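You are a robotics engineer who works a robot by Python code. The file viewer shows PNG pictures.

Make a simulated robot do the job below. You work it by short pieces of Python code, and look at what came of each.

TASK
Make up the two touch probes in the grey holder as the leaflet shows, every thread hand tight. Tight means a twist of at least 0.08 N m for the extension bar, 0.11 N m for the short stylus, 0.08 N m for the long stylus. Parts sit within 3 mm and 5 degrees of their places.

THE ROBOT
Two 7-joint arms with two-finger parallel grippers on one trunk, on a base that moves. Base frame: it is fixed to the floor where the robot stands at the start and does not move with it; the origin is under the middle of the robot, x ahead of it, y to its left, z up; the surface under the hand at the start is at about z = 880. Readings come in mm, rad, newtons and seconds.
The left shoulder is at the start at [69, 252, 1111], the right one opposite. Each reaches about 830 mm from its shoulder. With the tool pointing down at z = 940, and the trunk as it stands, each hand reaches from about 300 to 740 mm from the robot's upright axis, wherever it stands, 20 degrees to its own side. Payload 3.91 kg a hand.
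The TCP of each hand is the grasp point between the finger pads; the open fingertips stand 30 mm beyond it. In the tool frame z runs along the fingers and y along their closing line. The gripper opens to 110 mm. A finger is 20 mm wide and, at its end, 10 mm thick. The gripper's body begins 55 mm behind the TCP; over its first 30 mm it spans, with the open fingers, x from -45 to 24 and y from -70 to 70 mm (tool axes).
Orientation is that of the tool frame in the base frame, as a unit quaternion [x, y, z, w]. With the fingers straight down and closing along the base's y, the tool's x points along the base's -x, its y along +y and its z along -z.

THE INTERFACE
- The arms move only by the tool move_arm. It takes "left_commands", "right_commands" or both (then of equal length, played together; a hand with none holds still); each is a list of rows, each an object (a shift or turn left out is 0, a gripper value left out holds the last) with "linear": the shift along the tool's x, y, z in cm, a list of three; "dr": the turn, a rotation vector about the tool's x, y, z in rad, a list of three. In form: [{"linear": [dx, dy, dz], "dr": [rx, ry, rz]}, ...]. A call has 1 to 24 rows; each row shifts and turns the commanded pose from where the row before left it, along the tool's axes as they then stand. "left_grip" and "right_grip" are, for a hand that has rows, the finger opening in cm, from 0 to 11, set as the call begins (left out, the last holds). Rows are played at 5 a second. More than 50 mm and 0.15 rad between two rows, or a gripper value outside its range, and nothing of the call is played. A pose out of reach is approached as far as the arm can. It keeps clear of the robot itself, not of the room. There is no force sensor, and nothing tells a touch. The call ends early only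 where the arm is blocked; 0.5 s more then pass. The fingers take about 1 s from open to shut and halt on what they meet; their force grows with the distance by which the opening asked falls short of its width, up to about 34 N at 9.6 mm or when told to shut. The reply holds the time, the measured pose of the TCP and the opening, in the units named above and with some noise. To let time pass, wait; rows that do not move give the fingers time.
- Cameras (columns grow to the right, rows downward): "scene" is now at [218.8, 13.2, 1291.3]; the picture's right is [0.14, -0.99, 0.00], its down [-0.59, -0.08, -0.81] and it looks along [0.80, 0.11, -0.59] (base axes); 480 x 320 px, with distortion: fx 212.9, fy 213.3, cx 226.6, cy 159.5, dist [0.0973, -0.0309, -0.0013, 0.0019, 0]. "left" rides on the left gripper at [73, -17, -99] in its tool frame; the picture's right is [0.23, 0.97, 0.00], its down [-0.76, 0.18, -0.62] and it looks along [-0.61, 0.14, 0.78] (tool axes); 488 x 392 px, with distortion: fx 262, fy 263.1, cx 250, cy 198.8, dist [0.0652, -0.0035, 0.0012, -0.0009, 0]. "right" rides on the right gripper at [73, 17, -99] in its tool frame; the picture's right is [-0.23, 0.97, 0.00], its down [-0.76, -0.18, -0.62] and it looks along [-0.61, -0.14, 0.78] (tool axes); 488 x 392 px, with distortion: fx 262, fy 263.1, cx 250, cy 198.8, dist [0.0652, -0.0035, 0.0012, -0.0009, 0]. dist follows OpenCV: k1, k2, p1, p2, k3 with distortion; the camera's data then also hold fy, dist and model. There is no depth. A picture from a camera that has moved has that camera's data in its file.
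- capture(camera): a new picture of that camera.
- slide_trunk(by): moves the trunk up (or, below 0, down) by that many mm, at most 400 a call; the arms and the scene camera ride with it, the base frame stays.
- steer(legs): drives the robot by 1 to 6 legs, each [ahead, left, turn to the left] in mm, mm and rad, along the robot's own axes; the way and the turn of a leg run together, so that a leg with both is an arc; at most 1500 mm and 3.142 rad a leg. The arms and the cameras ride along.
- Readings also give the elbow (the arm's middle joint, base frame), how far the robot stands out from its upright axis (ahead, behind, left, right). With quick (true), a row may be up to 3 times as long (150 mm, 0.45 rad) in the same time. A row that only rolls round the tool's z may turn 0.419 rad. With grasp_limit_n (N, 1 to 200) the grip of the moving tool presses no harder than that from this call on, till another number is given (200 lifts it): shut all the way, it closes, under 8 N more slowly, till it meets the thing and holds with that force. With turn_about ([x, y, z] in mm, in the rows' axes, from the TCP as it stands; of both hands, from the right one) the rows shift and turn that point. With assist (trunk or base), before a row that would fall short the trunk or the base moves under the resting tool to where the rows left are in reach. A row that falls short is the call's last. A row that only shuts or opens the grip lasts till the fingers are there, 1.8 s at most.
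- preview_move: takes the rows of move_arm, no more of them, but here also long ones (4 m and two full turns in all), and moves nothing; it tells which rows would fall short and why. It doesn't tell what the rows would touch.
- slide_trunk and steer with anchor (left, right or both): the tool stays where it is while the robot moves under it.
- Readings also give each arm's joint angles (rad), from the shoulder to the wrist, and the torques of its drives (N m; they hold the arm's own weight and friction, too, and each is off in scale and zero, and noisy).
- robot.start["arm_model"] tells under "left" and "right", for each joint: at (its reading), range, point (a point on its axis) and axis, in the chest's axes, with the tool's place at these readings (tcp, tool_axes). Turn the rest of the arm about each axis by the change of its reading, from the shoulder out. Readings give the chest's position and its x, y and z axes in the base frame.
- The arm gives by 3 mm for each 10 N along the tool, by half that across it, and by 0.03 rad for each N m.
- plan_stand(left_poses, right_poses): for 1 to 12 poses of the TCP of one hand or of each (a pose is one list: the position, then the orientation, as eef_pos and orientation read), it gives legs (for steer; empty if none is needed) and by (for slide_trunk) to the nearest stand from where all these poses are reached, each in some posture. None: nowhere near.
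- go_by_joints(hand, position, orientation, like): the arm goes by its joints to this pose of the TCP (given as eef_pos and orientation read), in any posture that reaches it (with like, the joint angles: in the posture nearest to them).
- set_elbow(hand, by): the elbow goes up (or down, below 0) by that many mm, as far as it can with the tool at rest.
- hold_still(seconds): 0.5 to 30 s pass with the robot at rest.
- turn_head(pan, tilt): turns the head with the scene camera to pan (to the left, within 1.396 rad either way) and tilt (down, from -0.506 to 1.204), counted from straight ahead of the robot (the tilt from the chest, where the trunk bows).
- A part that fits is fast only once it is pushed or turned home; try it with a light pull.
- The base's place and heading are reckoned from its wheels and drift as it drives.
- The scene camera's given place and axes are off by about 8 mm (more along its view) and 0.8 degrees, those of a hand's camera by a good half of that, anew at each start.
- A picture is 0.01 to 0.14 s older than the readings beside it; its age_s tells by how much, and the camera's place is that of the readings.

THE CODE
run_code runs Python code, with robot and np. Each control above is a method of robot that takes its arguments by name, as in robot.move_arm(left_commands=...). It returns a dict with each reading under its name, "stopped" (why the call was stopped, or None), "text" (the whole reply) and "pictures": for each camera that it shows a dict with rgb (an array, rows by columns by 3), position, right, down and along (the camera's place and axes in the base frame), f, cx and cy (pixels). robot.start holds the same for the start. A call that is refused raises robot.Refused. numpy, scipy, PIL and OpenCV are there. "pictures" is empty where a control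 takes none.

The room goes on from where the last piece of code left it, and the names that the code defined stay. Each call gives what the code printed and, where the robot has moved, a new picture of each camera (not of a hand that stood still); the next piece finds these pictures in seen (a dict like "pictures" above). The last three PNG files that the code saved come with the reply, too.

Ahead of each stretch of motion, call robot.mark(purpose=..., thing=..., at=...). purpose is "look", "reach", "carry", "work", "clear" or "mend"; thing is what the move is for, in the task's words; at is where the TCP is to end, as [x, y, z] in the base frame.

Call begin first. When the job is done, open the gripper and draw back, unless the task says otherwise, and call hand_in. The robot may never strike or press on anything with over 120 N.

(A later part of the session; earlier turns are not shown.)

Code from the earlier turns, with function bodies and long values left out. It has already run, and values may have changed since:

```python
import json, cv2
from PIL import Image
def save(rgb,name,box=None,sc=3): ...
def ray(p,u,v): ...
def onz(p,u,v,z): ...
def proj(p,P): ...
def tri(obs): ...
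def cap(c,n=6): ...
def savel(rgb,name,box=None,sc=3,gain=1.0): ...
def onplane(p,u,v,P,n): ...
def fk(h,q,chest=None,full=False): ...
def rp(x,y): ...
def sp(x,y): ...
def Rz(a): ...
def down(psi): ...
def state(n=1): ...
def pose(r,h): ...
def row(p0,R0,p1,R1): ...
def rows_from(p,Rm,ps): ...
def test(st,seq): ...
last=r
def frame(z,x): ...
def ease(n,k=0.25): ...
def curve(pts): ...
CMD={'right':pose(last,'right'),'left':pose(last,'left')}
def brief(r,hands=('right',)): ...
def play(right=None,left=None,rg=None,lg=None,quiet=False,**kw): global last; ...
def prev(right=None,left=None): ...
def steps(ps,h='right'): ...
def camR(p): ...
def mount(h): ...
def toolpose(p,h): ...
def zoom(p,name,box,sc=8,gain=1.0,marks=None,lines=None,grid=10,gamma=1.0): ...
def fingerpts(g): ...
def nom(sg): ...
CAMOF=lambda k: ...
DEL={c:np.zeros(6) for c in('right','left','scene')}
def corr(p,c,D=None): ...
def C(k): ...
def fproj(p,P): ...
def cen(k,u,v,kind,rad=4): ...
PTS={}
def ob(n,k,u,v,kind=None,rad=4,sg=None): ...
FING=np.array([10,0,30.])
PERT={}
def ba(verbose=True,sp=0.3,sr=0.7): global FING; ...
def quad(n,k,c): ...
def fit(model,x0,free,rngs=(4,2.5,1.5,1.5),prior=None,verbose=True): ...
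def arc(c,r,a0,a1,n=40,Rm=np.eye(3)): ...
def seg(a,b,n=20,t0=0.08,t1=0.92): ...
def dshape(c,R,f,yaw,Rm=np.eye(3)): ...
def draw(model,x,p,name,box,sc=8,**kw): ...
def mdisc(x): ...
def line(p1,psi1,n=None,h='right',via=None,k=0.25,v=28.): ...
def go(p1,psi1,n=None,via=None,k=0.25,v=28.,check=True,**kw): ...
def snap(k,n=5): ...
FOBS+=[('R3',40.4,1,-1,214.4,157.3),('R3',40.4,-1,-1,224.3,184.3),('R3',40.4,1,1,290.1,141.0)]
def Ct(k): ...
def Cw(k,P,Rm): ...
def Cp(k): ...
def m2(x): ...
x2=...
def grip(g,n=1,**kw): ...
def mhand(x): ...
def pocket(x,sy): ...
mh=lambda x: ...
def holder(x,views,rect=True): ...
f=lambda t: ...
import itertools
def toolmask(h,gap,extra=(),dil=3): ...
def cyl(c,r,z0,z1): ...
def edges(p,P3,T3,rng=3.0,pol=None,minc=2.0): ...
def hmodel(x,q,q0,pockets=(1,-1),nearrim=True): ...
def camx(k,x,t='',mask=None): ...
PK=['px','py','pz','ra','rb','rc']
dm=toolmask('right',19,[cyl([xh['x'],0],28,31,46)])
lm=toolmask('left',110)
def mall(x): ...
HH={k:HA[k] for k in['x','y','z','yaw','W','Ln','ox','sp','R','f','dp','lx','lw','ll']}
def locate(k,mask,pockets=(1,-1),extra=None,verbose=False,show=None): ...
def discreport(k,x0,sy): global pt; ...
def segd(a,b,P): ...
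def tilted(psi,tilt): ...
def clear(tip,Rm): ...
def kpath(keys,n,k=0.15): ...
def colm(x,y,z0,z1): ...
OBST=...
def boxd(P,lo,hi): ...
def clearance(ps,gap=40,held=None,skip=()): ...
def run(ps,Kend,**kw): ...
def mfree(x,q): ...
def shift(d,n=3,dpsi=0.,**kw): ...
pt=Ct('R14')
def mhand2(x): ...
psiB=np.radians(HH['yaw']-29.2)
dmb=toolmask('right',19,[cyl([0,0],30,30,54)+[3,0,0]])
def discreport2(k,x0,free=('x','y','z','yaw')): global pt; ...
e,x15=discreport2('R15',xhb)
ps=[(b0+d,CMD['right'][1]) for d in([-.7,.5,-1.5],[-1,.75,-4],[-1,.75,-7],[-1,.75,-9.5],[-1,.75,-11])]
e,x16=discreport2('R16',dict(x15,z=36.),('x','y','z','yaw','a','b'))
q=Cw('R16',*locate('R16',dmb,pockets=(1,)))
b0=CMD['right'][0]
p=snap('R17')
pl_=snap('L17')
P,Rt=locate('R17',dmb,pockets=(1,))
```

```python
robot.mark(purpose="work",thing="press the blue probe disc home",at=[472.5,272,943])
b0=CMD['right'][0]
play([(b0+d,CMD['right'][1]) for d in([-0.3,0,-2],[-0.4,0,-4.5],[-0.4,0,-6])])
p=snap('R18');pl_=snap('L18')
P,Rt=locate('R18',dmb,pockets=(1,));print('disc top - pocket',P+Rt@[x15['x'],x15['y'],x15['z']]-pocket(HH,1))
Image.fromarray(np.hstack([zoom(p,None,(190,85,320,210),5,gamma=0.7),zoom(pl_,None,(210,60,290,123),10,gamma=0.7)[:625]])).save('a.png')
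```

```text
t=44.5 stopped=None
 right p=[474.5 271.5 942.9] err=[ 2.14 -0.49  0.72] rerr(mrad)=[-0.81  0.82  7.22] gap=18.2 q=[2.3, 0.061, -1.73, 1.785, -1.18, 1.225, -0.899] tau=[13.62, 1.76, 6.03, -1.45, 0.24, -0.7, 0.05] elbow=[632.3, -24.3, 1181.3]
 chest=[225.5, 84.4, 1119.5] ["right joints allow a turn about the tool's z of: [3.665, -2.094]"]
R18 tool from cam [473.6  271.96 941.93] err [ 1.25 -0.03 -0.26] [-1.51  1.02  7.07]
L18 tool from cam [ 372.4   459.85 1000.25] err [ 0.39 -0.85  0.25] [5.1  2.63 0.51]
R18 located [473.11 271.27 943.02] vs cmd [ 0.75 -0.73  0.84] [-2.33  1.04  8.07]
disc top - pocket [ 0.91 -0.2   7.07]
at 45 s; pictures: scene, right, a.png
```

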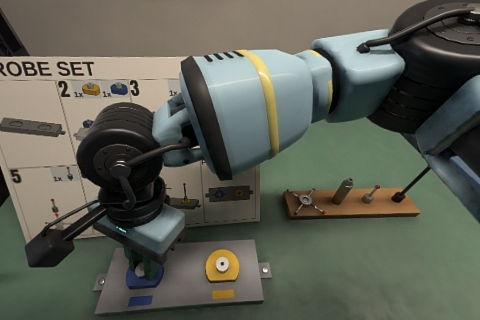

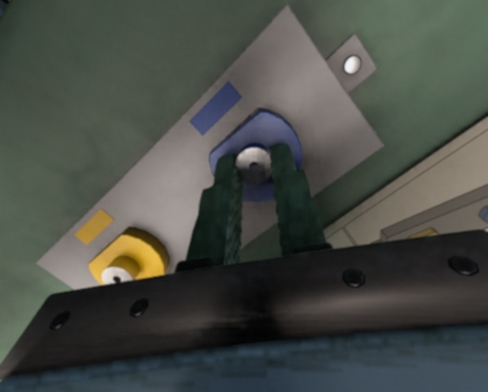

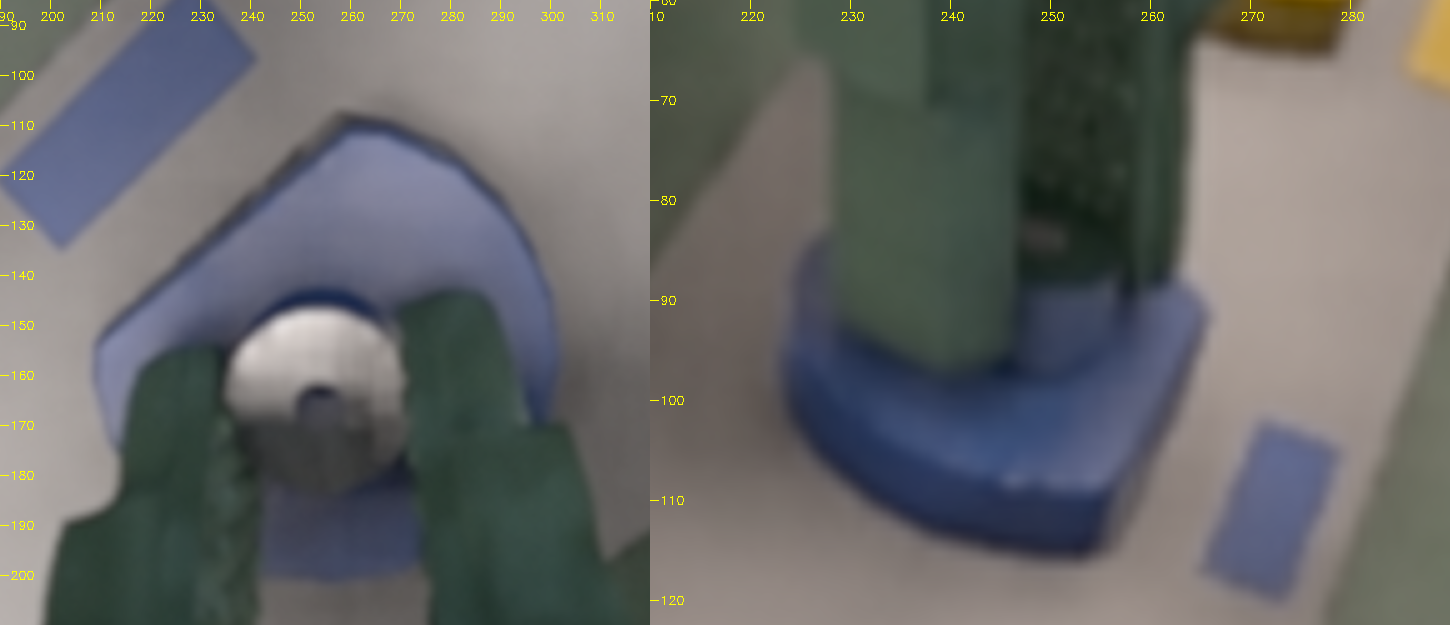

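```python
robot.mark(purpose="clear",thing="blue probe disc",at=[472.4,272,942])
grip(40)
p=snap('R19');pl_=snap('L19')
m40=toolmask('right',40)
P,Rt=locate('R19',toolmask('right',40,[cyl([0,0],30,30,54)+[3,0,0]]),pockets=())
q=Cw('R19',P,Rt);q['mask']=m40
def mboss(x,q,full=True):
    c=[x['x'],x['y'],x['z']+x2['hb']];A,F=dshape([x['x'],x['y'],x['z']],x2['R'],x2['f'],x['yaw'])
    return [(q,*arc(c,x2['rb'],0,355,40),None),(q,*arc(c,2.5,0,345,16),None)]+([(q,*A,None),(q,*F,None)] if full else [])
for sy in(1,-1):
    c=pocket(HH,sy);x=fit(lambda x:mboss(x,q),dict(x=c[0],y=c[1],z=c[2]+9.4,yaw=194.5),['x','y','z','yaw'],rngs=(2,1.5,1.2));print(np.array([x['x'],x['y'],x['z']])-c)
Image.fromarray(np.hstack([zoom(p,None,(190,85,320,210),5,gamma=0.7),zoom(pl_,None,(210,60,290,123),10,gamma=0.7)[:625]])).save('a.png')
ps,Ke=kpath([(CMD['right'][0]+[3,-3,35],psiB,0.22),([540,150,1025],0.0,0.1),([640,-10,1030],0.22,0.01),([671.7,-44.4,1012],0.26,0)],16)
print(steps(ps),prev(ps),clearance(ps))
```

```text
t=45.2 stopped=None
 right p=[474.  272.  942.7] err=[1.64 0.01 0.52] rerr(mrad)=[ 0.17  0.69 -0.9 ] gap=40.0 q=[2.302, 0.061, -1.731, 1.787, -1.182, 1.22, -0.888] tau=[14.2, 2.18, 6.08, -1.12, 0.2, -0.29, -0.11] elbow=[634.6, -23.6, 1177.7]
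 chest=[225.6, 84.6, 1119.5] ["right joints allow a turn about the tool's z of: [3.665, -2.094]"]
R19 tool from cam [473.23 273.52 942.1 ] err [ 0.88  1.52 -0.08] [-0.61  1.01  0.91]
L19 tool from cam [ 372.42  460.05 1000.25] err [ 0.41 -0.65  0.25] [5.08 2.45 0.61]
R19 located [472.61 271.74 942.82] vs cmd [ 0.25 -0.25  0.64] [-0.77  0.82  0.38]
{'x': 464.78, 'y': 272.95, 'z': 907.78, 'yaw': -887.46} n 109 med 0.29
[ 0.69 -0.16  7.47]
{'x': 494.17, 'y': 156.77, 'z': 909.93, 'yaw': 194.51} n 50 med 0.09
[ 0.04 -0.58  9.62]
(np.float64(36.1), np.float64(0.073)) every row is in reach {'leaf': (43, 'body', 0), 'bar': (17, 'fing', 15), 'long': (82, 'fing', 15), 'short': (44, 'fing', 15), 'star': (77, 'fing', 15), 'forearm': 160}
at 45 s; pictures: scene, right, a.png
```

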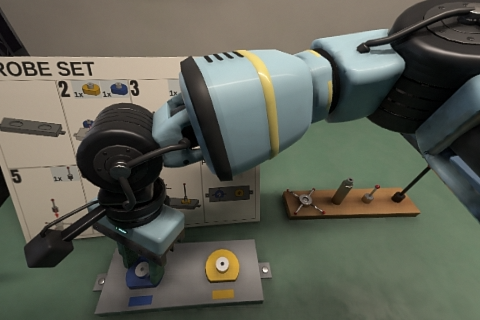

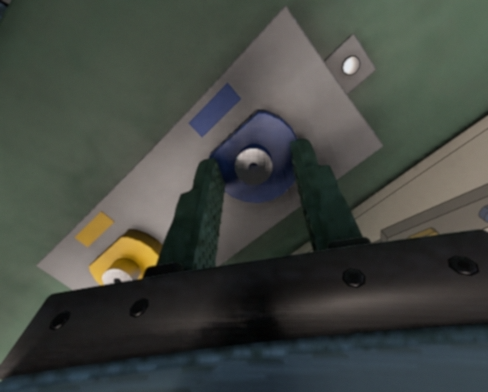

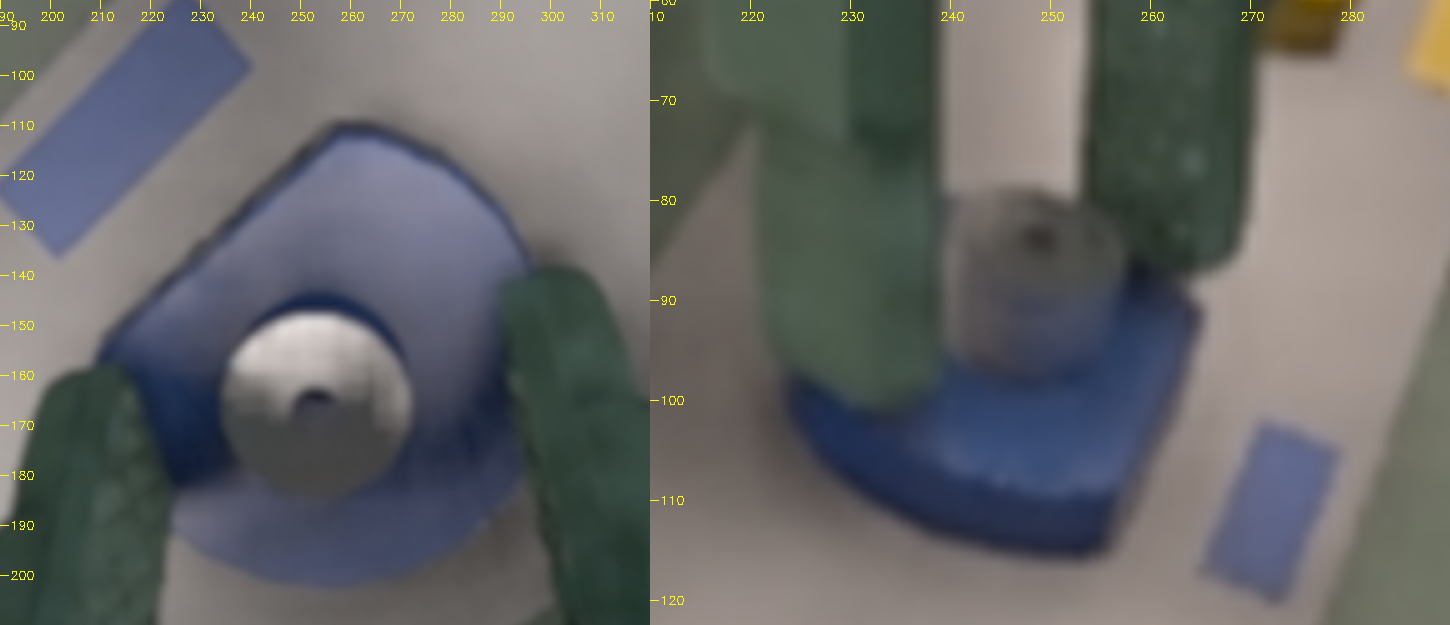

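```python
robot.mark(purpose="reach",thing="extension bar",at=[671.7,-44.4,955])
run(ps,Ke)
p=snap('R20',8);pl_=snap('L20',8);snap('S20',4)
zoom(p,'a.png',(60,60,420,240),4,gamma=0.8,marks=fproj(p,np.array([PTS[n] for n in('barh','shorttip','longtip','s1','s2','s3','s4')])))
zoom(pl_,'b.png',(205,20,305,130),10,gamma=0.8)
```

```text
t=48.9 stopped=None
 right p=[ 672.4  -44.2 1011.2] err=[ 0.7  0.2 -0.8] rerr(mrad)=[ 4.23 -1.46 -5.34] gap=40.2 q=[2.409, 1.065, -1.669, 2.11, -1.333, 1.651, -1.991] tau=[11.9, -2.1, 6.23, -1.39, 0.19, -0.08, -0.17] elbow=[593.2, -338.7, 1166.0]
 chest=[225.3, 84.9, 1120.1] ["right joints allow a turn about the tool's z of: [5.061, -1.047]"]
R20 tool from cam [ 671.99  -45.22 1010.39] err [ 0.29 -0.82 -1.61] [ 2.82 -1.12 -2.94]
L20 tool from cam [ 372.54  460.32 1000.17] err [ 0.53 -0.37  0.17] [4.81 2.45 0.81]
at 49 s; pictures: scene, right, a.png, b.png
```

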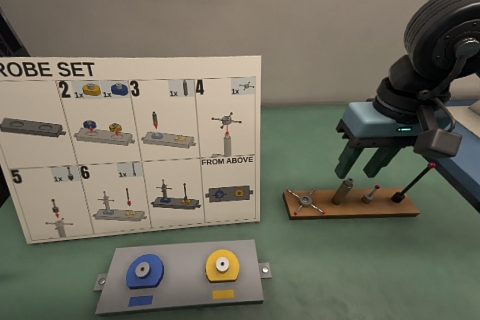

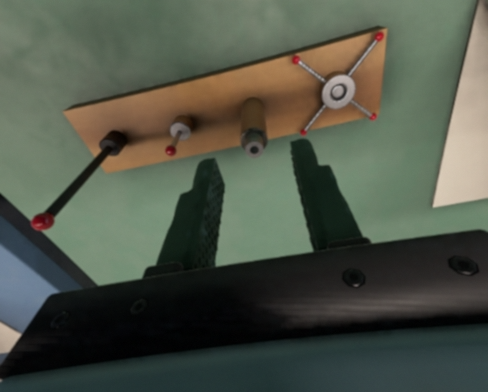

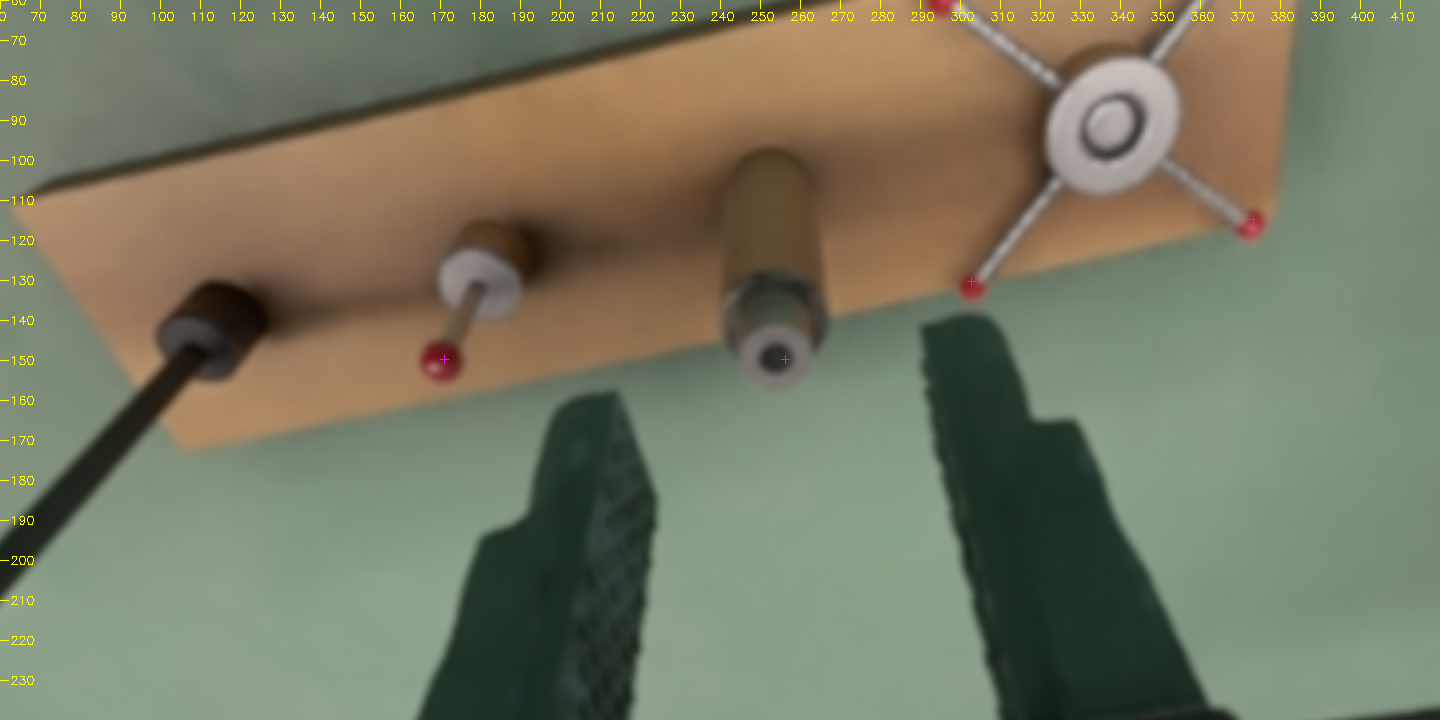

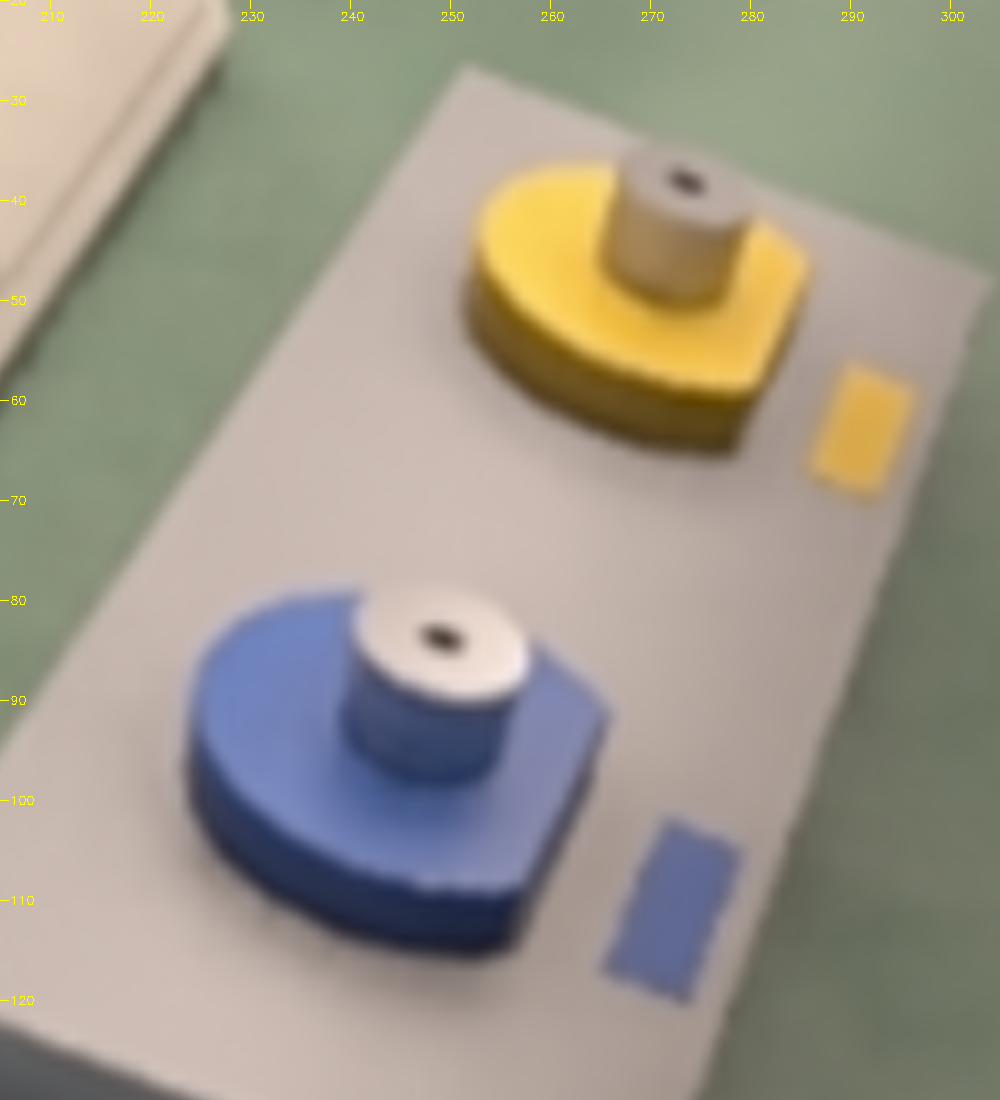

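```python
for n,uv,rad in[('s1',(372.5,116),7),('s2',(303,131.5),6),('s3',(295.5,60),7),('s4',(379,36.5),7),('shorttip',(170.3,150.3),9),('longtip',(42,221),15)]: print(n,ob(n,'R20',*uv,'red',rad,0.5 if n!='longtip' else 0.8))
ob('barh','R20',253.8,149.5,'dark',6);ob('rackBR','R20',106.2,173);ob('rackBL','R20',378.8,114.3,sg=1)
ba(False,0.7,1.5);print(DEL['right'],FING);[print(n,PTS[n]) for n in('s1','s2','s3','s4','shorttip','longtip','barh','rackBR')]
def silh(q,c,ax,r,t0,t1,n=16):
    c=np.array(c,float);ax=np.array(ax,float);v=q['position']-c;v=v-ax*(v@ax);d=np.linalg.norm(v);e1=v/d;e2=np.cross(ax,e1);ca=r/d;sa=np.sqrt(1-ca*ca)
    return [seg(c+r*(ca*e1+sg*sa*e2)+ax*t0,c+r*(ca*e1+sg*sa*e2)+ax*t1,n,0,1) for sg in(1,-1)]
def az(q,c): v=q['position']-np.array(c);return np.degrees(np.arctan2(v[1],v[0]))
def ball(q,c,r,n=24,a0=0,a1=345):
    v=q['position']-np.array(c);d=np.linalg.norm(v);v/=d;Rm=frame(v,[0,0,1.] if abs(v[2])<.999 else [1,0,0]);return arc(c+v*r*r/d,r*np.sqrt(1-r*r/d/d),a0,a1,n,Rm)
Z=np.array([0,0,1.])
def mbar(x,q):
    c=np.array([x['x'],x['y'],x['z']]);a=az(q,c)
    return [(q,*s_,None) for s_ in silh(q,c,Z,x['r'],3,x['h']-3)]+[(q,*arc(c,x['r'],a-70,a+70,16),None),(q,*arc(c+Z*x['h'],x['r'],a-110,a+110,24),None),(q,*arc(c+Z*x['H'],x['rs'],0,350,30),None),(q,*arc(c+Z*x['H'],x['rh'],0,345,16),None)]
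def msty(x,q):
    c=np.array([x['x'],x['y'],x['z']]);a=az(q,c)
    return [(q,*s_,None) for s_ in silh(q,c,Z,x['r'],2,x['h']-2,8)+silh(q,c,Z,x['rs'],x['h']+15,x['H']-9)]+[(q,*arc(c,x['r'],a-70,a+70,16),None),(q,*arc(c+Z*x['h'],x['r'],a-150,a+150,30),None),(q,*ball(q,c+Z*x['H'],x['rb'],20,-130,130),None)]
q20,q1=Cp('R20'),Cp('R1');zr=891.5
def reg(x,keys,sd=3): return {k:(x[k],sd) for k in keys}
x=dict(x=PTS['barh'][0],y=PTS['barh'][1],z=zr,r=8,h=62,H=PTS['barh'][2]-zr,rs=5.3,rh=2.5);ks=['x','y','z','r','h','H','rs','rh']
BAR=fit(lambda x:mbar(x,q20)+mbar(x,q1),x,ks,rngs=(2.5,2,1.5),prior=reg(x,ks))
x=dict(x=PTS['shorttip'][0],y=PTS['shorttip'][1],z=zr,r=8,h=16,H=PTS['shorttip'][2]-zr,rs=1.8,rb=3.5);ks=['x','y','z','r','h','H','rs','rb']
SHO=fit(lambda x:msty(x,q20)+msty(x,q1),x,ks,rngs=(2.5,2,1.5),prior=reg(x,ks))
x=dict(x=PTS['longtip'][0],y=PTS['longtip'][1],z=zr,r=8,h=16,H=PTS['longtip'][2]-zr,rs=2.5,rb=4.5)
LON=fit(lambda x:msty(x,q20)+msty(x,q1),x,ks,rngs=(2.5,2,1.5),prior=reg(x,ks))
draw(lambda x:mbar(BAR,q20)+msty(SHO,q20)+msty(LON,q20),None,q20,'a.png',(20,85,280,240),5.5,gamma=0.7)
zoom(q20,'b.png',(280,20,400,145),8,gamma=0.8)
```

```text
s1 [373.01 116.17]
s2 [302.68 131.68]
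s3 [295.16  59.4 ]
s4 [378.78  35.95]
shorttip [170.35 149.83]
longtip [ 41.73 221.32]
[-2.92 -1.79 -0.08  4.36  0.05  1.88] [ 9.55  0.72 29.69]
s1 [674.1   51.61 898.75]
s2 [687.81  -2.88 899.32]
s3 [634.5  -16.29 899.92]
s4 [620.64  37.5  899.95]
shorttip [ 686.27 -104.05  939.71]
longtip [ 701.17 -162.02  998.16]
barh [671.55 -45.49 964.01]
rackBR [ 737.71 -183.54  892.95]
{'x': 671.37, 'y': -45.47, 'z': 892.07, 'r': 8.74, 'h': 59.81, 'H': 72.25, 'rs': 5.54, 'rh': 2.44} n 231 med 0.14
{'x': 686.78, 'y': -104.2, 'z': 891.58, 'r': 7.45, 'h': 15.88, 'H': 47.78, 'rs': 1.78, 'rb': 3.53} n 227 med 0.12
{'x': 702.18, 'y': -163.13, 'z': 891.96, 'r': 7.68, 'h': 16.67, 'H': 105.29, 'rs': 2.59, 'rb': 4.77} n 215 med 0.14
at 49 s; pictures: a.png, b.png
```

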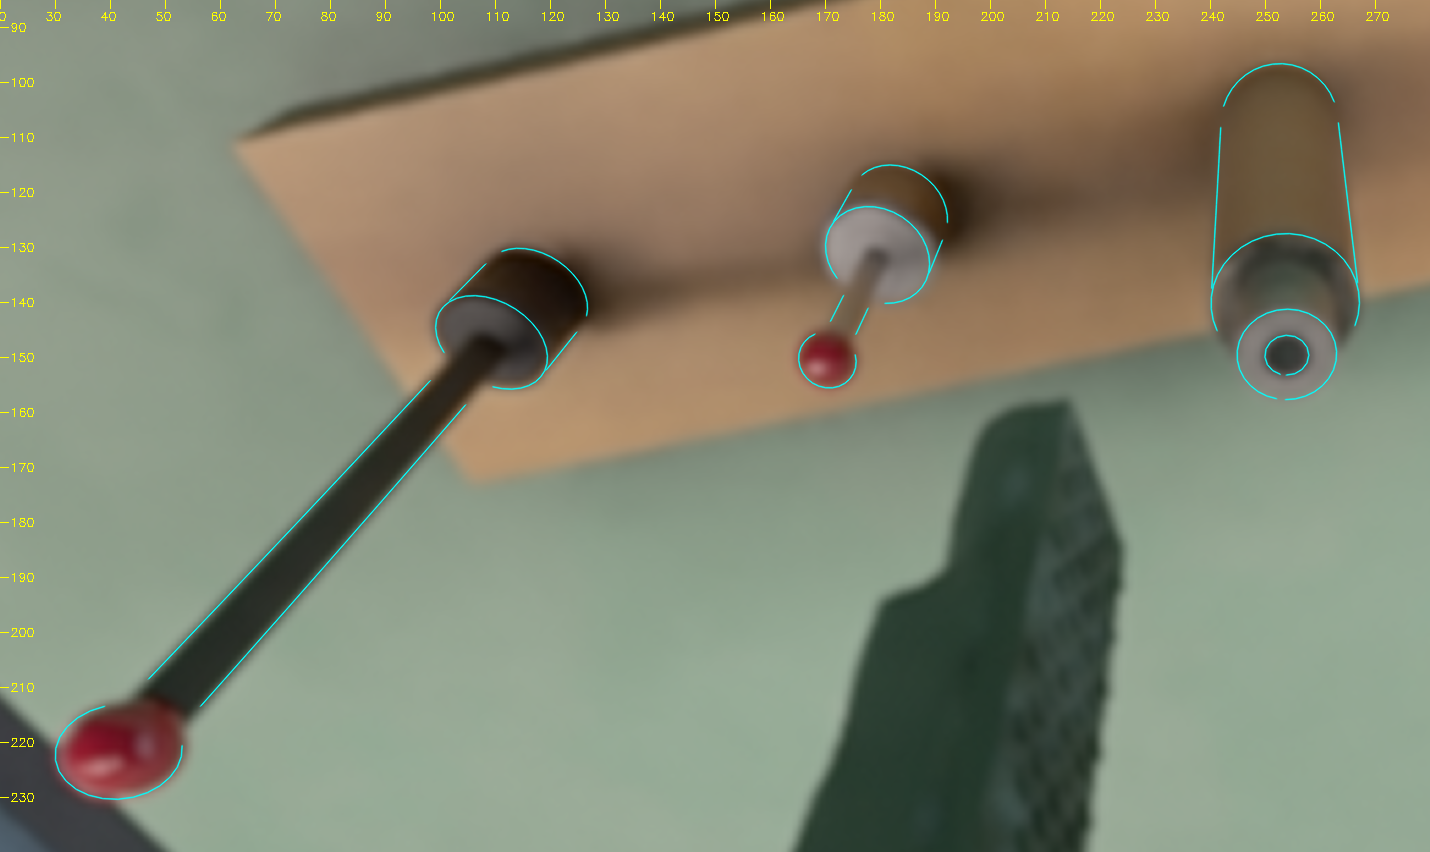

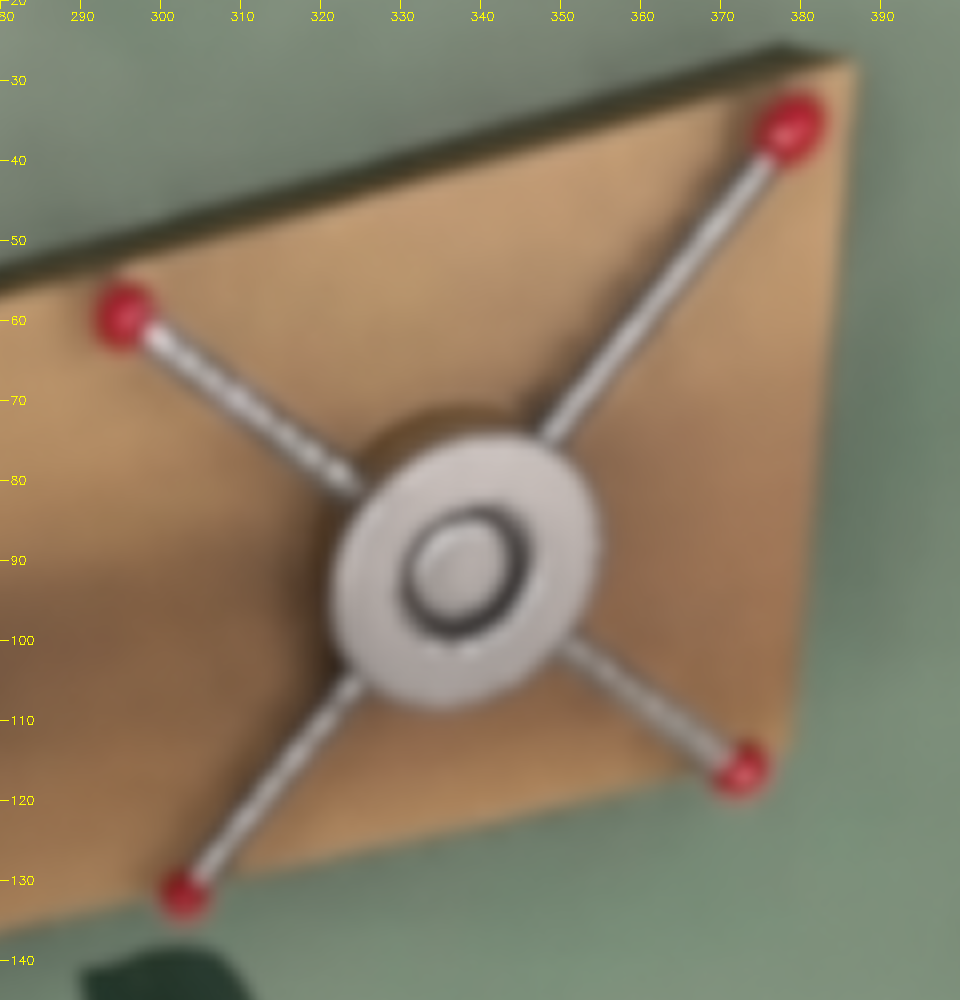

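```python
def tool_of(q,h='right'):
    """tool pose from a corrected camera"""
    c=Ct('R6' if h=='right' else 'L2');Rt=camR(q)@camR(c).T;return q['position']-Rt@c['position'],Rt
P,Rt=tool_of(q20);print(P,P-CMD['right'][0])
d=np.array([BAR['x'],BAR['y'],BAR['z']+63])-P;print(d)
shift(d,5,rg=30)
p=snap('R21')
def mbar_t(x,q,bottom=True):
    ax=np.array([x['ax'],x['ay'],-1000.]);ax/=np.linalg.norm(ax);c=np.array([x['x'],x['y'],x['z']]);Rm=frame(ax,[1,0,0])
    o=[(q,*s_,None) for s_ in silh(q,c,ax,BAR['r'],2,BAR['h']-3,24)]+[(q,*arc(c+ax*BAR['h'],BAR['r'],-110,90,24,Rm),None),(q,*arc(c+ax*BAR['H'],BAR['rs'],0,350,30,Rm),None),(q,*arc(c+ax*BAR['H'],BAR['rh'],0,345,16,Rm),None)]
    if bottom:o.append((q,*arc(c,BAR['r'],-85,60,20,Rm),None))
    return o
pt=Ct('R21');pt['mask']=toolmask('right',last['right_finger_gap'],dil=2)
x=dict(x=0,y=0,z=63,ax=0,ay=0);ks=list(x)
xb21=fit(lambda x:mbar_t(x,pt),x,ks,prior={**reg(x,'xyz',2),'ax':(0,20),'ay':(0,20)},rngs=(3,2,1.5))
draw(lambda x:mbar_t(x,pt),xb21,pt,'a.png',(190,100,320,270),6,gamma=0.7)
```

```text
[ 671.85  -45.09 1010.53] [ 0.15 -0.69 -1.47]
[ -0.48  -0.38 -55.47]
t=50.2 stopped=None
 right p=[671.1 -44.5 955.1] err=[-0.12  0.28 -1.43] rerr(mrad)=[ 4.23 -1.46 -5.34] gap=30.5 q=[2.316, 1.08, -1.742, 2.152, -1.454, 1.541, -1.981] tau=[11.6, -0.36, 6.46, -0.87, 0.21, -0.05, -0.17] elbow=[596.3, -344.2, 1152.1]
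 chest=[224.6, 86.0, 1121.1] ["right joints allow a turn about the tool's z of: [4.887, -0.873]"]
R21 tool from cam [670.45 -45.75 954.84] err [-0.77 -0.97 -1.7 ] [ 2.68 -1.77 -3.19]
{'x': -0.29, 'y': 0.1, 'z': 61.01, 'ax': 1.44, 'ay': 2.59} n 130 med 0.24
at 50 s; pictures: scene, right, a.png
```

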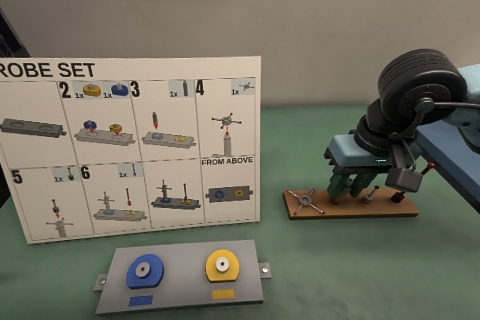

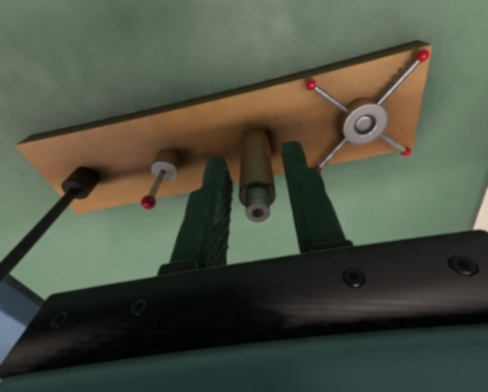

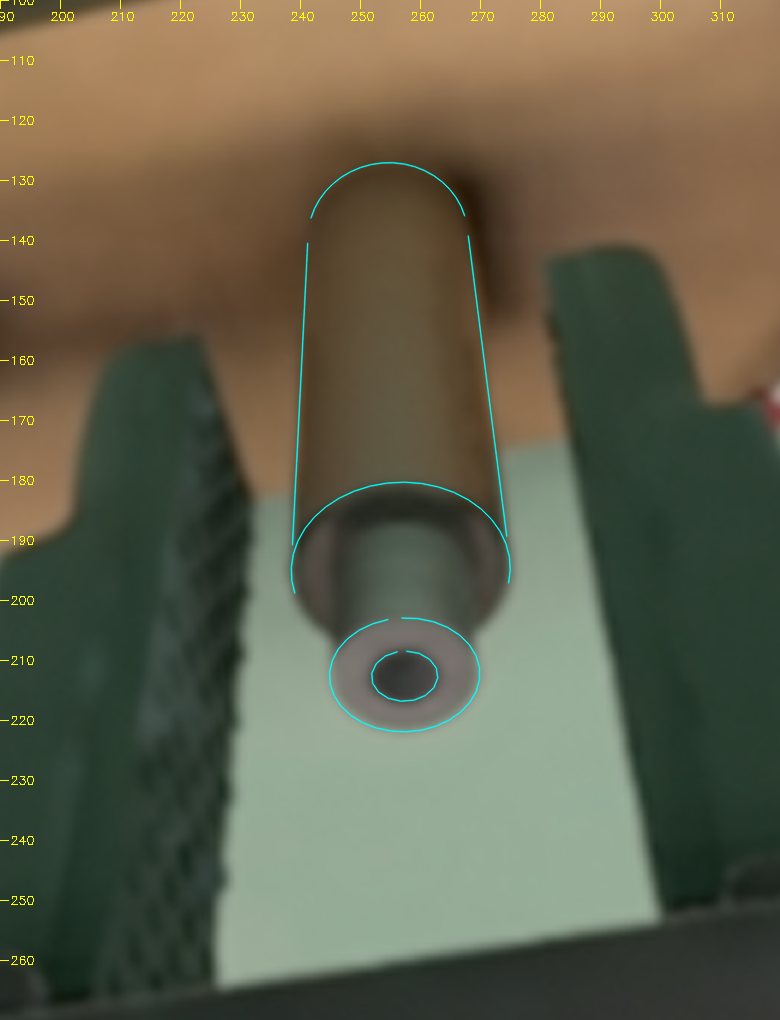

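```python
q=C('R21')
for n,rad in[('s1',8),('s3',9),('s4',10),('shorttip',11)]: print(n,ob(n,'R21',*fproj(q,PTS[n])[0],'red',rad,0.4))
ob('barh','R21',257.4,212.6,'dark',8)
FOBS+=[('R21',30.5,1,-1,223.0,155.3),('R21',30.5,1,1,280.6,143.0)]
ba(False,0.7,1.5);print(DEL['right'],FING,PERT['R20'],PERT['R21']);[print(n,PTS[n]) for n in('s1','s2','s3','s4','shorttip','longtip','barh','rackBR')]
q20,q1,q21=Cp('R20'),Cp('R1'),Cp('R21');q21['mask']=toolmask('right',30.5,dil=2)
ks=['x','y','z','r','h','H','rs','rh'];BAR=fit(lambda x:mbar(x,q20)+mbar(x,q1)+mbar(x,q21),BAR,ks,rngs=(2,1.5),prior=reg(BAR,ks))
ks=['x','y','z','r','h','H','rs','rb'];SHO=fit(lambda x:msty(x,q20)+msty(x,q1)+msty(x,q21),SHO,ks,rngs=(2,1.5),prior=reg(SHO,ks))
LON=fit(lambda x:msty(x,q20)+msty(x,q1),LON,ks,rngs=(2,1.5),prior=reg(LON,ks))
P,Rt=tool_of(q21);print(P,P-CMD['right'][0]);print('bar base in tool',Rt.T@(np.array([BAR['x'],BAR['y'],BAR['z']])-P),'top',Rt.T@(PTS['barh']-P))
```

```text
s1 [406.55 151.62]
s3 [310.26  84.4 ]
s4 [422.31  55.18]
shorttip [147.35 201.77]
[-2.85 -1.83  0.06  4.21 -0.36  1.59] [ 9.55  0.7  29.7 ] [ 0.21  0.2  -0.42  0.42 -0.29 -0.09] [ 0.06 -0.31  0.58  0.42 -0.22 -0.07]
s1 [674.2   51.68 899.48]
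s2 [687.84  -2.91 899.59]
s3 [634.55 -16.36 900.09]
s4 [620.68  37.38 900.03]
shorttip [ 686.31 -104.08  939.96]
longtip [ 701.23 -162.01  998.36]
barh [671.54 -45.43 964.29]
rackBR [ 737.75 -183.48  893.22]
{'x': 671.33, 'y': -45.39, 'z': 892.44, 'r': 8.8, 'h': 59.99, 'H': 72.13, 'rs': 5.5, 'rh': 2.54} n 341 med 0.14
{'x': 686.7, 'y': -104.04, 'z': 891.88, 'r': 7.48, 'h': 16.29, 'H': 47.74, 'rs': 1.83, 'rb': 3.57} n 328 med 0.13
{'x': 702.15, 'y': -163.0, 'z': 892.43, 'r': 7.69, 'h': 16.57, 'H': 105.08, 'rs': 2.58, 'rb': 4.78} n 214 med 0.15
[670.53 -45.72 954.16] [-0.69 -0.94 -2.37]
bar base in tool [-0.74 -0.01 61.72] top [ -1.07   0.04 -10.13]
at 50 s; pictures: none, as the robot has not moved
```

```python
def bar_top(k,z=-10.1):
    uv=cen(k,257.4,212.6,'dark',8);o,d=ray(Ct(k),*uv);return o+d*(z-o[2])/d[2]
print(bar_top('R21'))
shift(CMD['right'][1]@[-0.8,0,0],1)
snap('R22');print(bar_top('R22'))
```

```text
[ -1.09   0.06 -10.1 ]
t=50.6 stopped=None
 right p=[672.5 -45.8 956. ] err=[ 0.51 -1.23 -0.53] rerr(mrad)=[ 4.23 -1.46 -5.34] gap=30.5 q=[2.314, 1.08, -1.742, 2.149, -1.454, 1.541, -1.983] tau=[11.86, -1.39, 6.72, -1.14, 0.23, -0.03, -0.15] elbow=[593.2, -344.0, 1148.8]
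 chest=[224.6, 86.0, 1121.1] ["right joints allow a turn about the tool's z of: [4.887, -0.873]"]
R22 tool from cam [671.74 -45.22 953.96] err [-0.25 -0.65 -2.58] [ 3.15 -0.66 -3.42]
[ -0.12   0.16 -10.1 ]
at 51 s; pictures: scene
```

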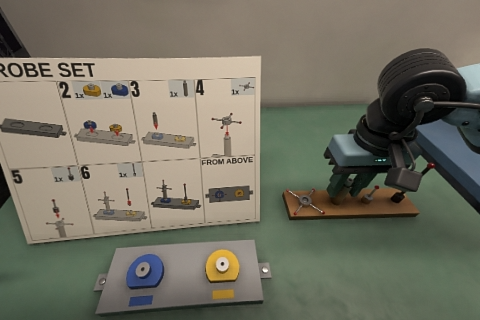

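```python
grip(0)
snap('R23');print(bar_top('R23'))
cB=pocket(HH,1)+[0.3,0,0];cY=pocket(HH,-1)
b0=CMD['right'][0]
for psi0 in(1.0,1.3,1.6,1.8):
    ps,Ke=kpath([(b0+[0,0,25],0.26,0),([640,-20,1015],0.35,0),([520,120,1022],0.26+0.7*(psi0-.26),0),([cB[0]+3,cB[1]-8,1015],psi0,0),([cB[0],cB[1],1004],psi0,0)],16)
    pe=np.array([cB[0],cB[1],987])
    rs=[(pe,down(psi0))]+[(pe,down(psi0-a)) for a in(1,2,3,4,5,5.4,5.8)]
    print(psi0,prev(ps+rs)[:230])
```

```text
t=51.2 stopped=None
 right p=[672.5 -45.8 956. ] err=[ 0.51 -1.23 -0.53] rerr(mrad)=[ 4.23 -1.46 -5.34] gap=17.0 q=[2.314, 1.08, -1.742, 2.147, -1.454, 1.541, -1.983] tau=[12.32, -1.27, 6.39, -0.74, 0.25, 0.02, -0.08] elbow=[593.2, -344.0, 1148.8]
 chest=[224.6, 86.0, 1121.1] ["right joints allow a turn about the tool's z of: [4.887, -0.873]"]
R23 tool from cam [671.73 -45.25 953.95] err [-0.26 -0.67 -2.59] [ 2.9  -0.55 -3.4 ]
[ -0.16  -0.42 -10.1 ]
1.0 right hand would fall short: row 23, 24 (row 23: the arm would meet the robot's body; short by 0.0 mm and 0.122 rad; another posture of the arm reaches the last pose; with assist the robot looks for a place from which the rows are
1.3 right hand would fall short: row 24 (row 24: the arm would meet the robot's body; short by 0.0 mm and 0.227 rad; another posture of the arm reaches the last pose; with assist the robot looks for a place from which the rows are in 
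1.6 every row is in reach
1.8 every row is in reach
at 51 s; pictures: scene, right
```

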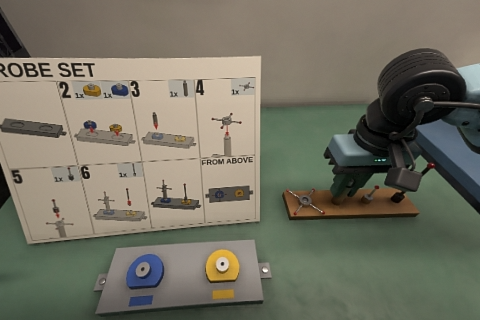

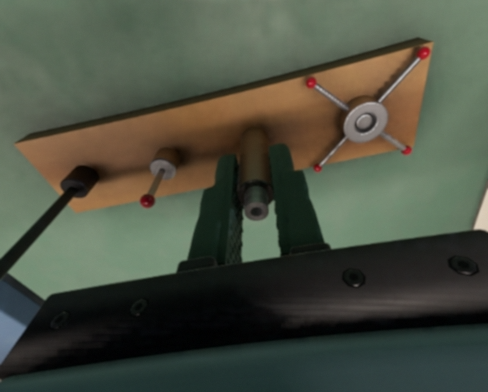

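```python
psi0=1.6
ps,Ke=kpath([(b0+[0,0,12],0.26,0),(b0+[-1,1,30],0.27,0),([635,-15,1018],0.4,0),([520,120,1025],0.26+0.7*(psi0-.26),0),([cB[0]+3,cB[1]-8,1016],psi0,0),([cB[0],cB[1],1005],psi0,0)],20,0.22)
OB0=dict(OBST);OBST.pop('bar');OBST['Y']=colm(*cY[:2],900,922)
print(steps(ps),clearance(ps,17,([-9,-9,-12],[9,9,73])));print(np.array([p for p,_ in ps[:5]])-b0)
robot.mark(purpose="carry",thing="extension bar to the blue disc",at=[float(cB[0]),float(cB[1]),990])
run(ps,Ke)
p=snap('R24',8);pl_=snap('L24',8);sc_=snap('S24',4)
zoom(p,'a.png',(150,30,370,240),5,gamma=0.7);zoom(pl_,'b.png',(215,0,305,110),10,gamma=0.7)
```

```text
(np.float64(28.6), np.float64(0.136)) {'leaf': (71, 'held', 8), 'long': (52, 'body', 0), 'short': (35, 'fing', 0), 'star': (16, 'held', 1), 'Y': (32, 'held', 12), 'forearm': 194}
[[  0.     0.     7.63]
 [ -0.24   0.24  20.46]
 [ -2.58   2.28  35.43]
 [-16.03  12.48  51.13]
 [-36.42  29.06  61.38]]
t=55.7 stopped=None
 right p=[ 464.3  273.7 1004.6] err=[-0.1   0.59 -0.4 ] rerr(mrad)=[ 2.75  5.7  -3.75] gap=17.0 q=[2.337, -0.026, -1.545, 1.792, -1.309, 1.527, -2.56] tau=[14.27, 3.17, 7.08, -1.82, 0.21, -0.06, -0.21] elbow=[616.5, 1.9, 1196.8]
 chest=[224.5, 85.9, 1121.6] ["right joints allow a turn about the tool's z of: [4.014, -0.349]"]
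R24 tool from cam [ 465.47  272.42 1003.23] err [ 1.08 -0.69 -1.77] [ 4.01  4.59 -4.62]
L24 tool from cam [ 372.59  460.23 1000.16] err [ 0.58 -0.47  0.16] [4.88 2.68 0.53]
at 56 s; pictures: scene, right, a.png, b.png
```

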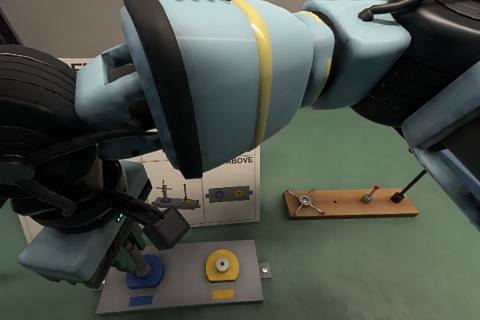

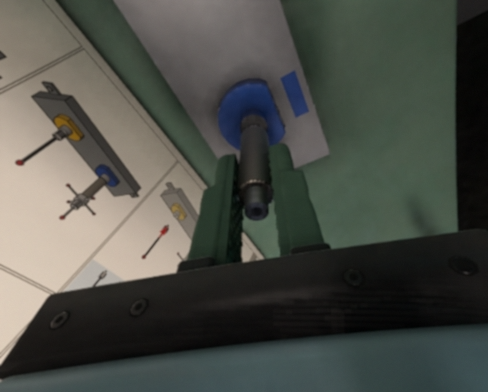

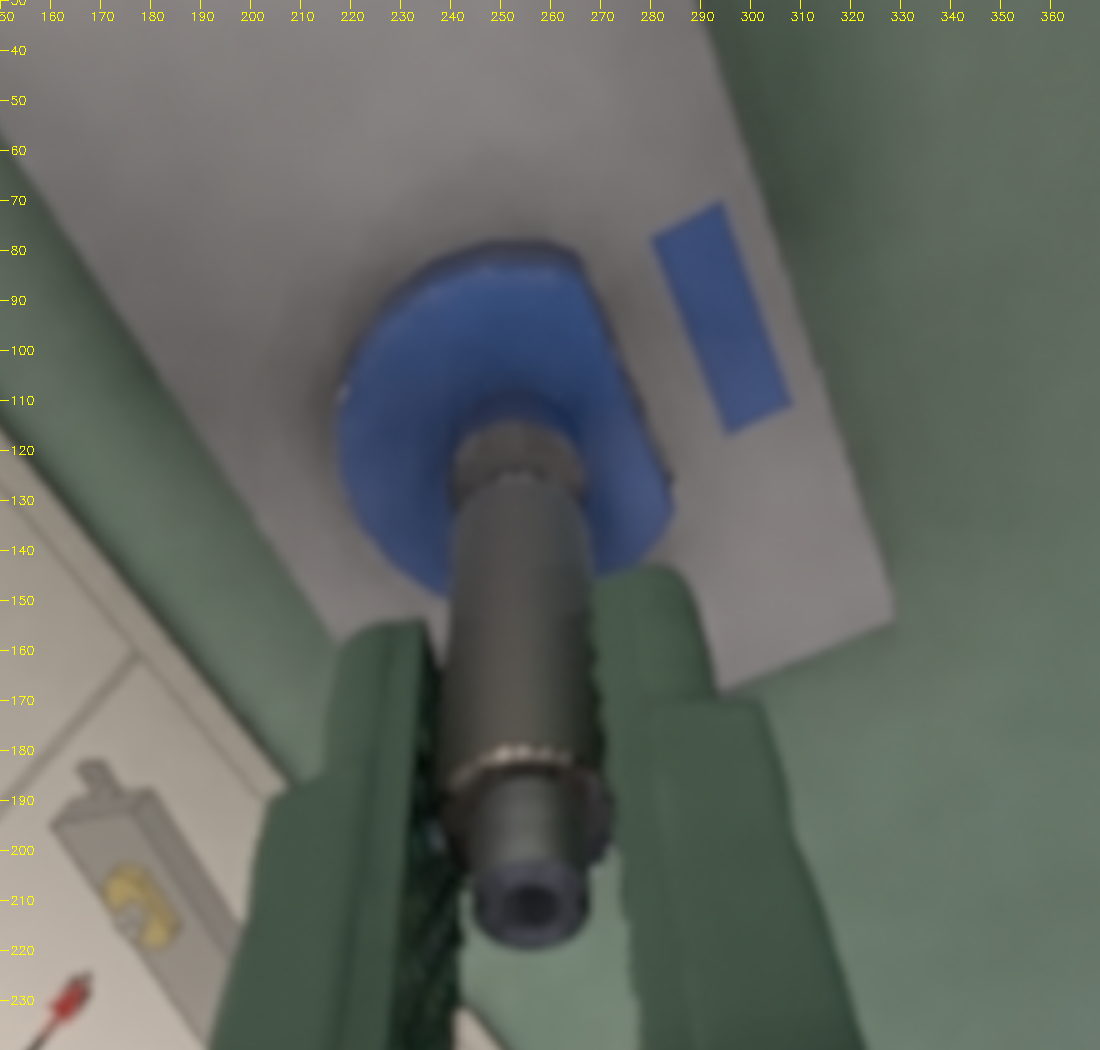

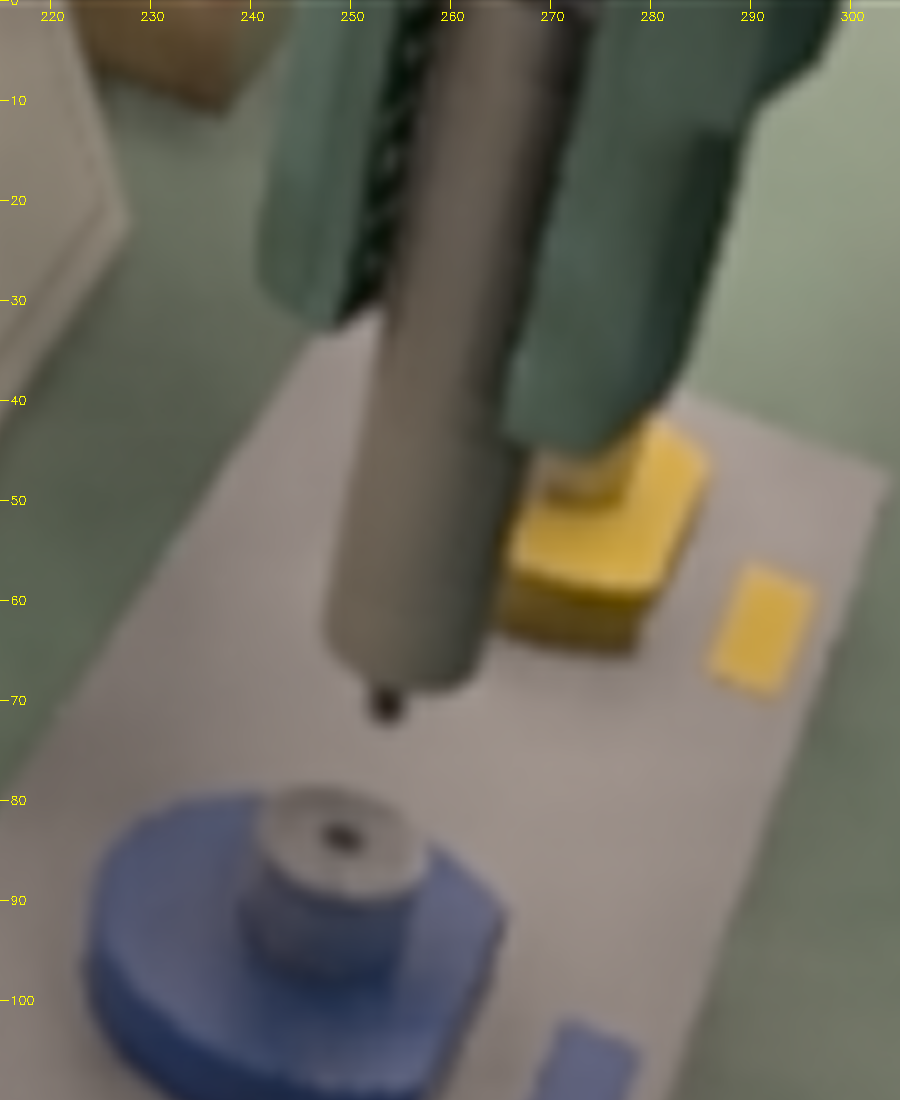

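```python
import time;t0=time.time()
def worldmask(q,hulls,base=None,dil=3):
    m=np.zeros(q['rgb'].shape[:2],np.uint8)
    for P in hulls:
        P=np.array(P,float);P=P[(P-q['position'])@q['along']>15]
        if len(P)>2: cv2.fillConvexPoly(m,cv2.convexHull(np.round(np.clip(fproj(q,P),-2000,2000)).astype(np.int32)),1)
    m=cv2.dilate(m,np.ones((2*dil+1,2*dil+1),np.uint8))
    return m if base is None else m|base
def dh(sy): c=pocket(HH,sy);return [cyl(c,27.5,c[2],c[2]+10),cyl(c,11,c[2],c[2]+23)]
def rh(P,Rt,gap): return [np.array(list(itertools.product((-11,11),(sy*gap/2,sy*(gap/2+17)),(30,-55))))@Rt.T+P for sy in(-1,1)]
barm=toolmask('right',17,[cyl([0,0],9.5,-12,64)])
VW={'R5':(dm,(1,-1)),'R6':(dm,(1,-1)),'R7':(dm,(1,)),'R15':(worldmask(C('R15'),dh(-1),dmb),()),'R19':(worldmask(C('R19'),dh(-1)+dh(1),m40),()),'R24':(worldmask(C('R24'),dh(-1)+dh(1),barm),()),'L2':(lm,(1,-1))}
DEL0=DEL['right'].copy();V0={k:C(k) for k in VW}
x0=dict(HH);pri={}
for k in VW:
    for j,nm in enumerate(PK): x0[nm+k]=0.;pri[nm+k]=(0,(0.8 if j<3 else 1.8)*(1 if k[0]=='R' else 5)*0.5)
for j in range(6): x0['D%d'%j]=DEL0[j];pri['D%d'%j]=(DEL0[j],[.3,.5,1.,3,1.5,2][j]*0.5)
def mall(x):
    DEL['right']=np.array([x['D%d'%j] for j in range(6)])
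    return sum([hmodel(x,camx(k,x,k,m),V0[k],pk) for k,(m,pk) in VW.items()],[])
HA2=fit(mall,x0,['x','y','z','yaw','W','Ln','sp','R','f','dp','lx','lw','ll']+list(pri),prior=pri,rngs=(3,1.5))
DEL['right']=DEL0.copy();print(DEL0,time.time()-t0)
```

```text
{'x': 480.4, 'y': 215.39, 'z': 899.57, 'yaw': 14.54, 'W': 89.38, 'Ln': 239.48, 'sp': 120.17, 'R': 27.11, 'f': 19.47, 'dp': 5.32, 'lx': -34.55, 'lw': 11.3, 'll': 32.0, 'pxR5': 1.23, 'pyR5': 0.07, 'pzR5': 0.18, 'raR5': 0.07, 'rbR5': -0.03, 'rcR5': 0.1, 'pxR6': 0.46, 'pyR6': -0.99, 'pzR6': -0.39, 'raR6': -0.44, 'rbR6': -0.05, 'rcR6': 0.25, 'pxR7': -0.66, 'pyR7': 0.46, 'pzR7': -0.53, 'raR7': -1.03, 'rbR7': -0.01, 'rcR7': 0.34, 'pxR15': -0.44, 'pyR15': 0.01, 'pzR15': 0.36, 'raR15': 0.57, 'rbR15': 0.0, 'rcR15': -0.37, 'pxR19': 0.26, 'pyR19': -1.12, 'pzR19': 0.39, 'raR19': -0.44, 'rbR19': -0.19, 'rcR19': -1.3, 'pxR24': -0.19, 'pyR24': -0.05, 'pzR24': -0.13, 'raR24': 0.23, 'rbR24': 0.29, 'rcR24': 0.06, 'pxL2': 1.19, 'pyL2': 1.39, 'pzL2': -3.01, 'raL2': -5.74, 'rbL2': -1.34, 'rcL2': -1.09, 'D0': -2.82, 'D1': -1.85, 'D2': -0.06, 'D3': 2.31, 'D4': -0.34, 'D5': 1.5} n 1417 med 0.13
[-2.85 -1.83  0.06  4.21 -0.36  1.59] 36.61587381362915
at 56 s; pictures: none, as the robot has not moved
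```

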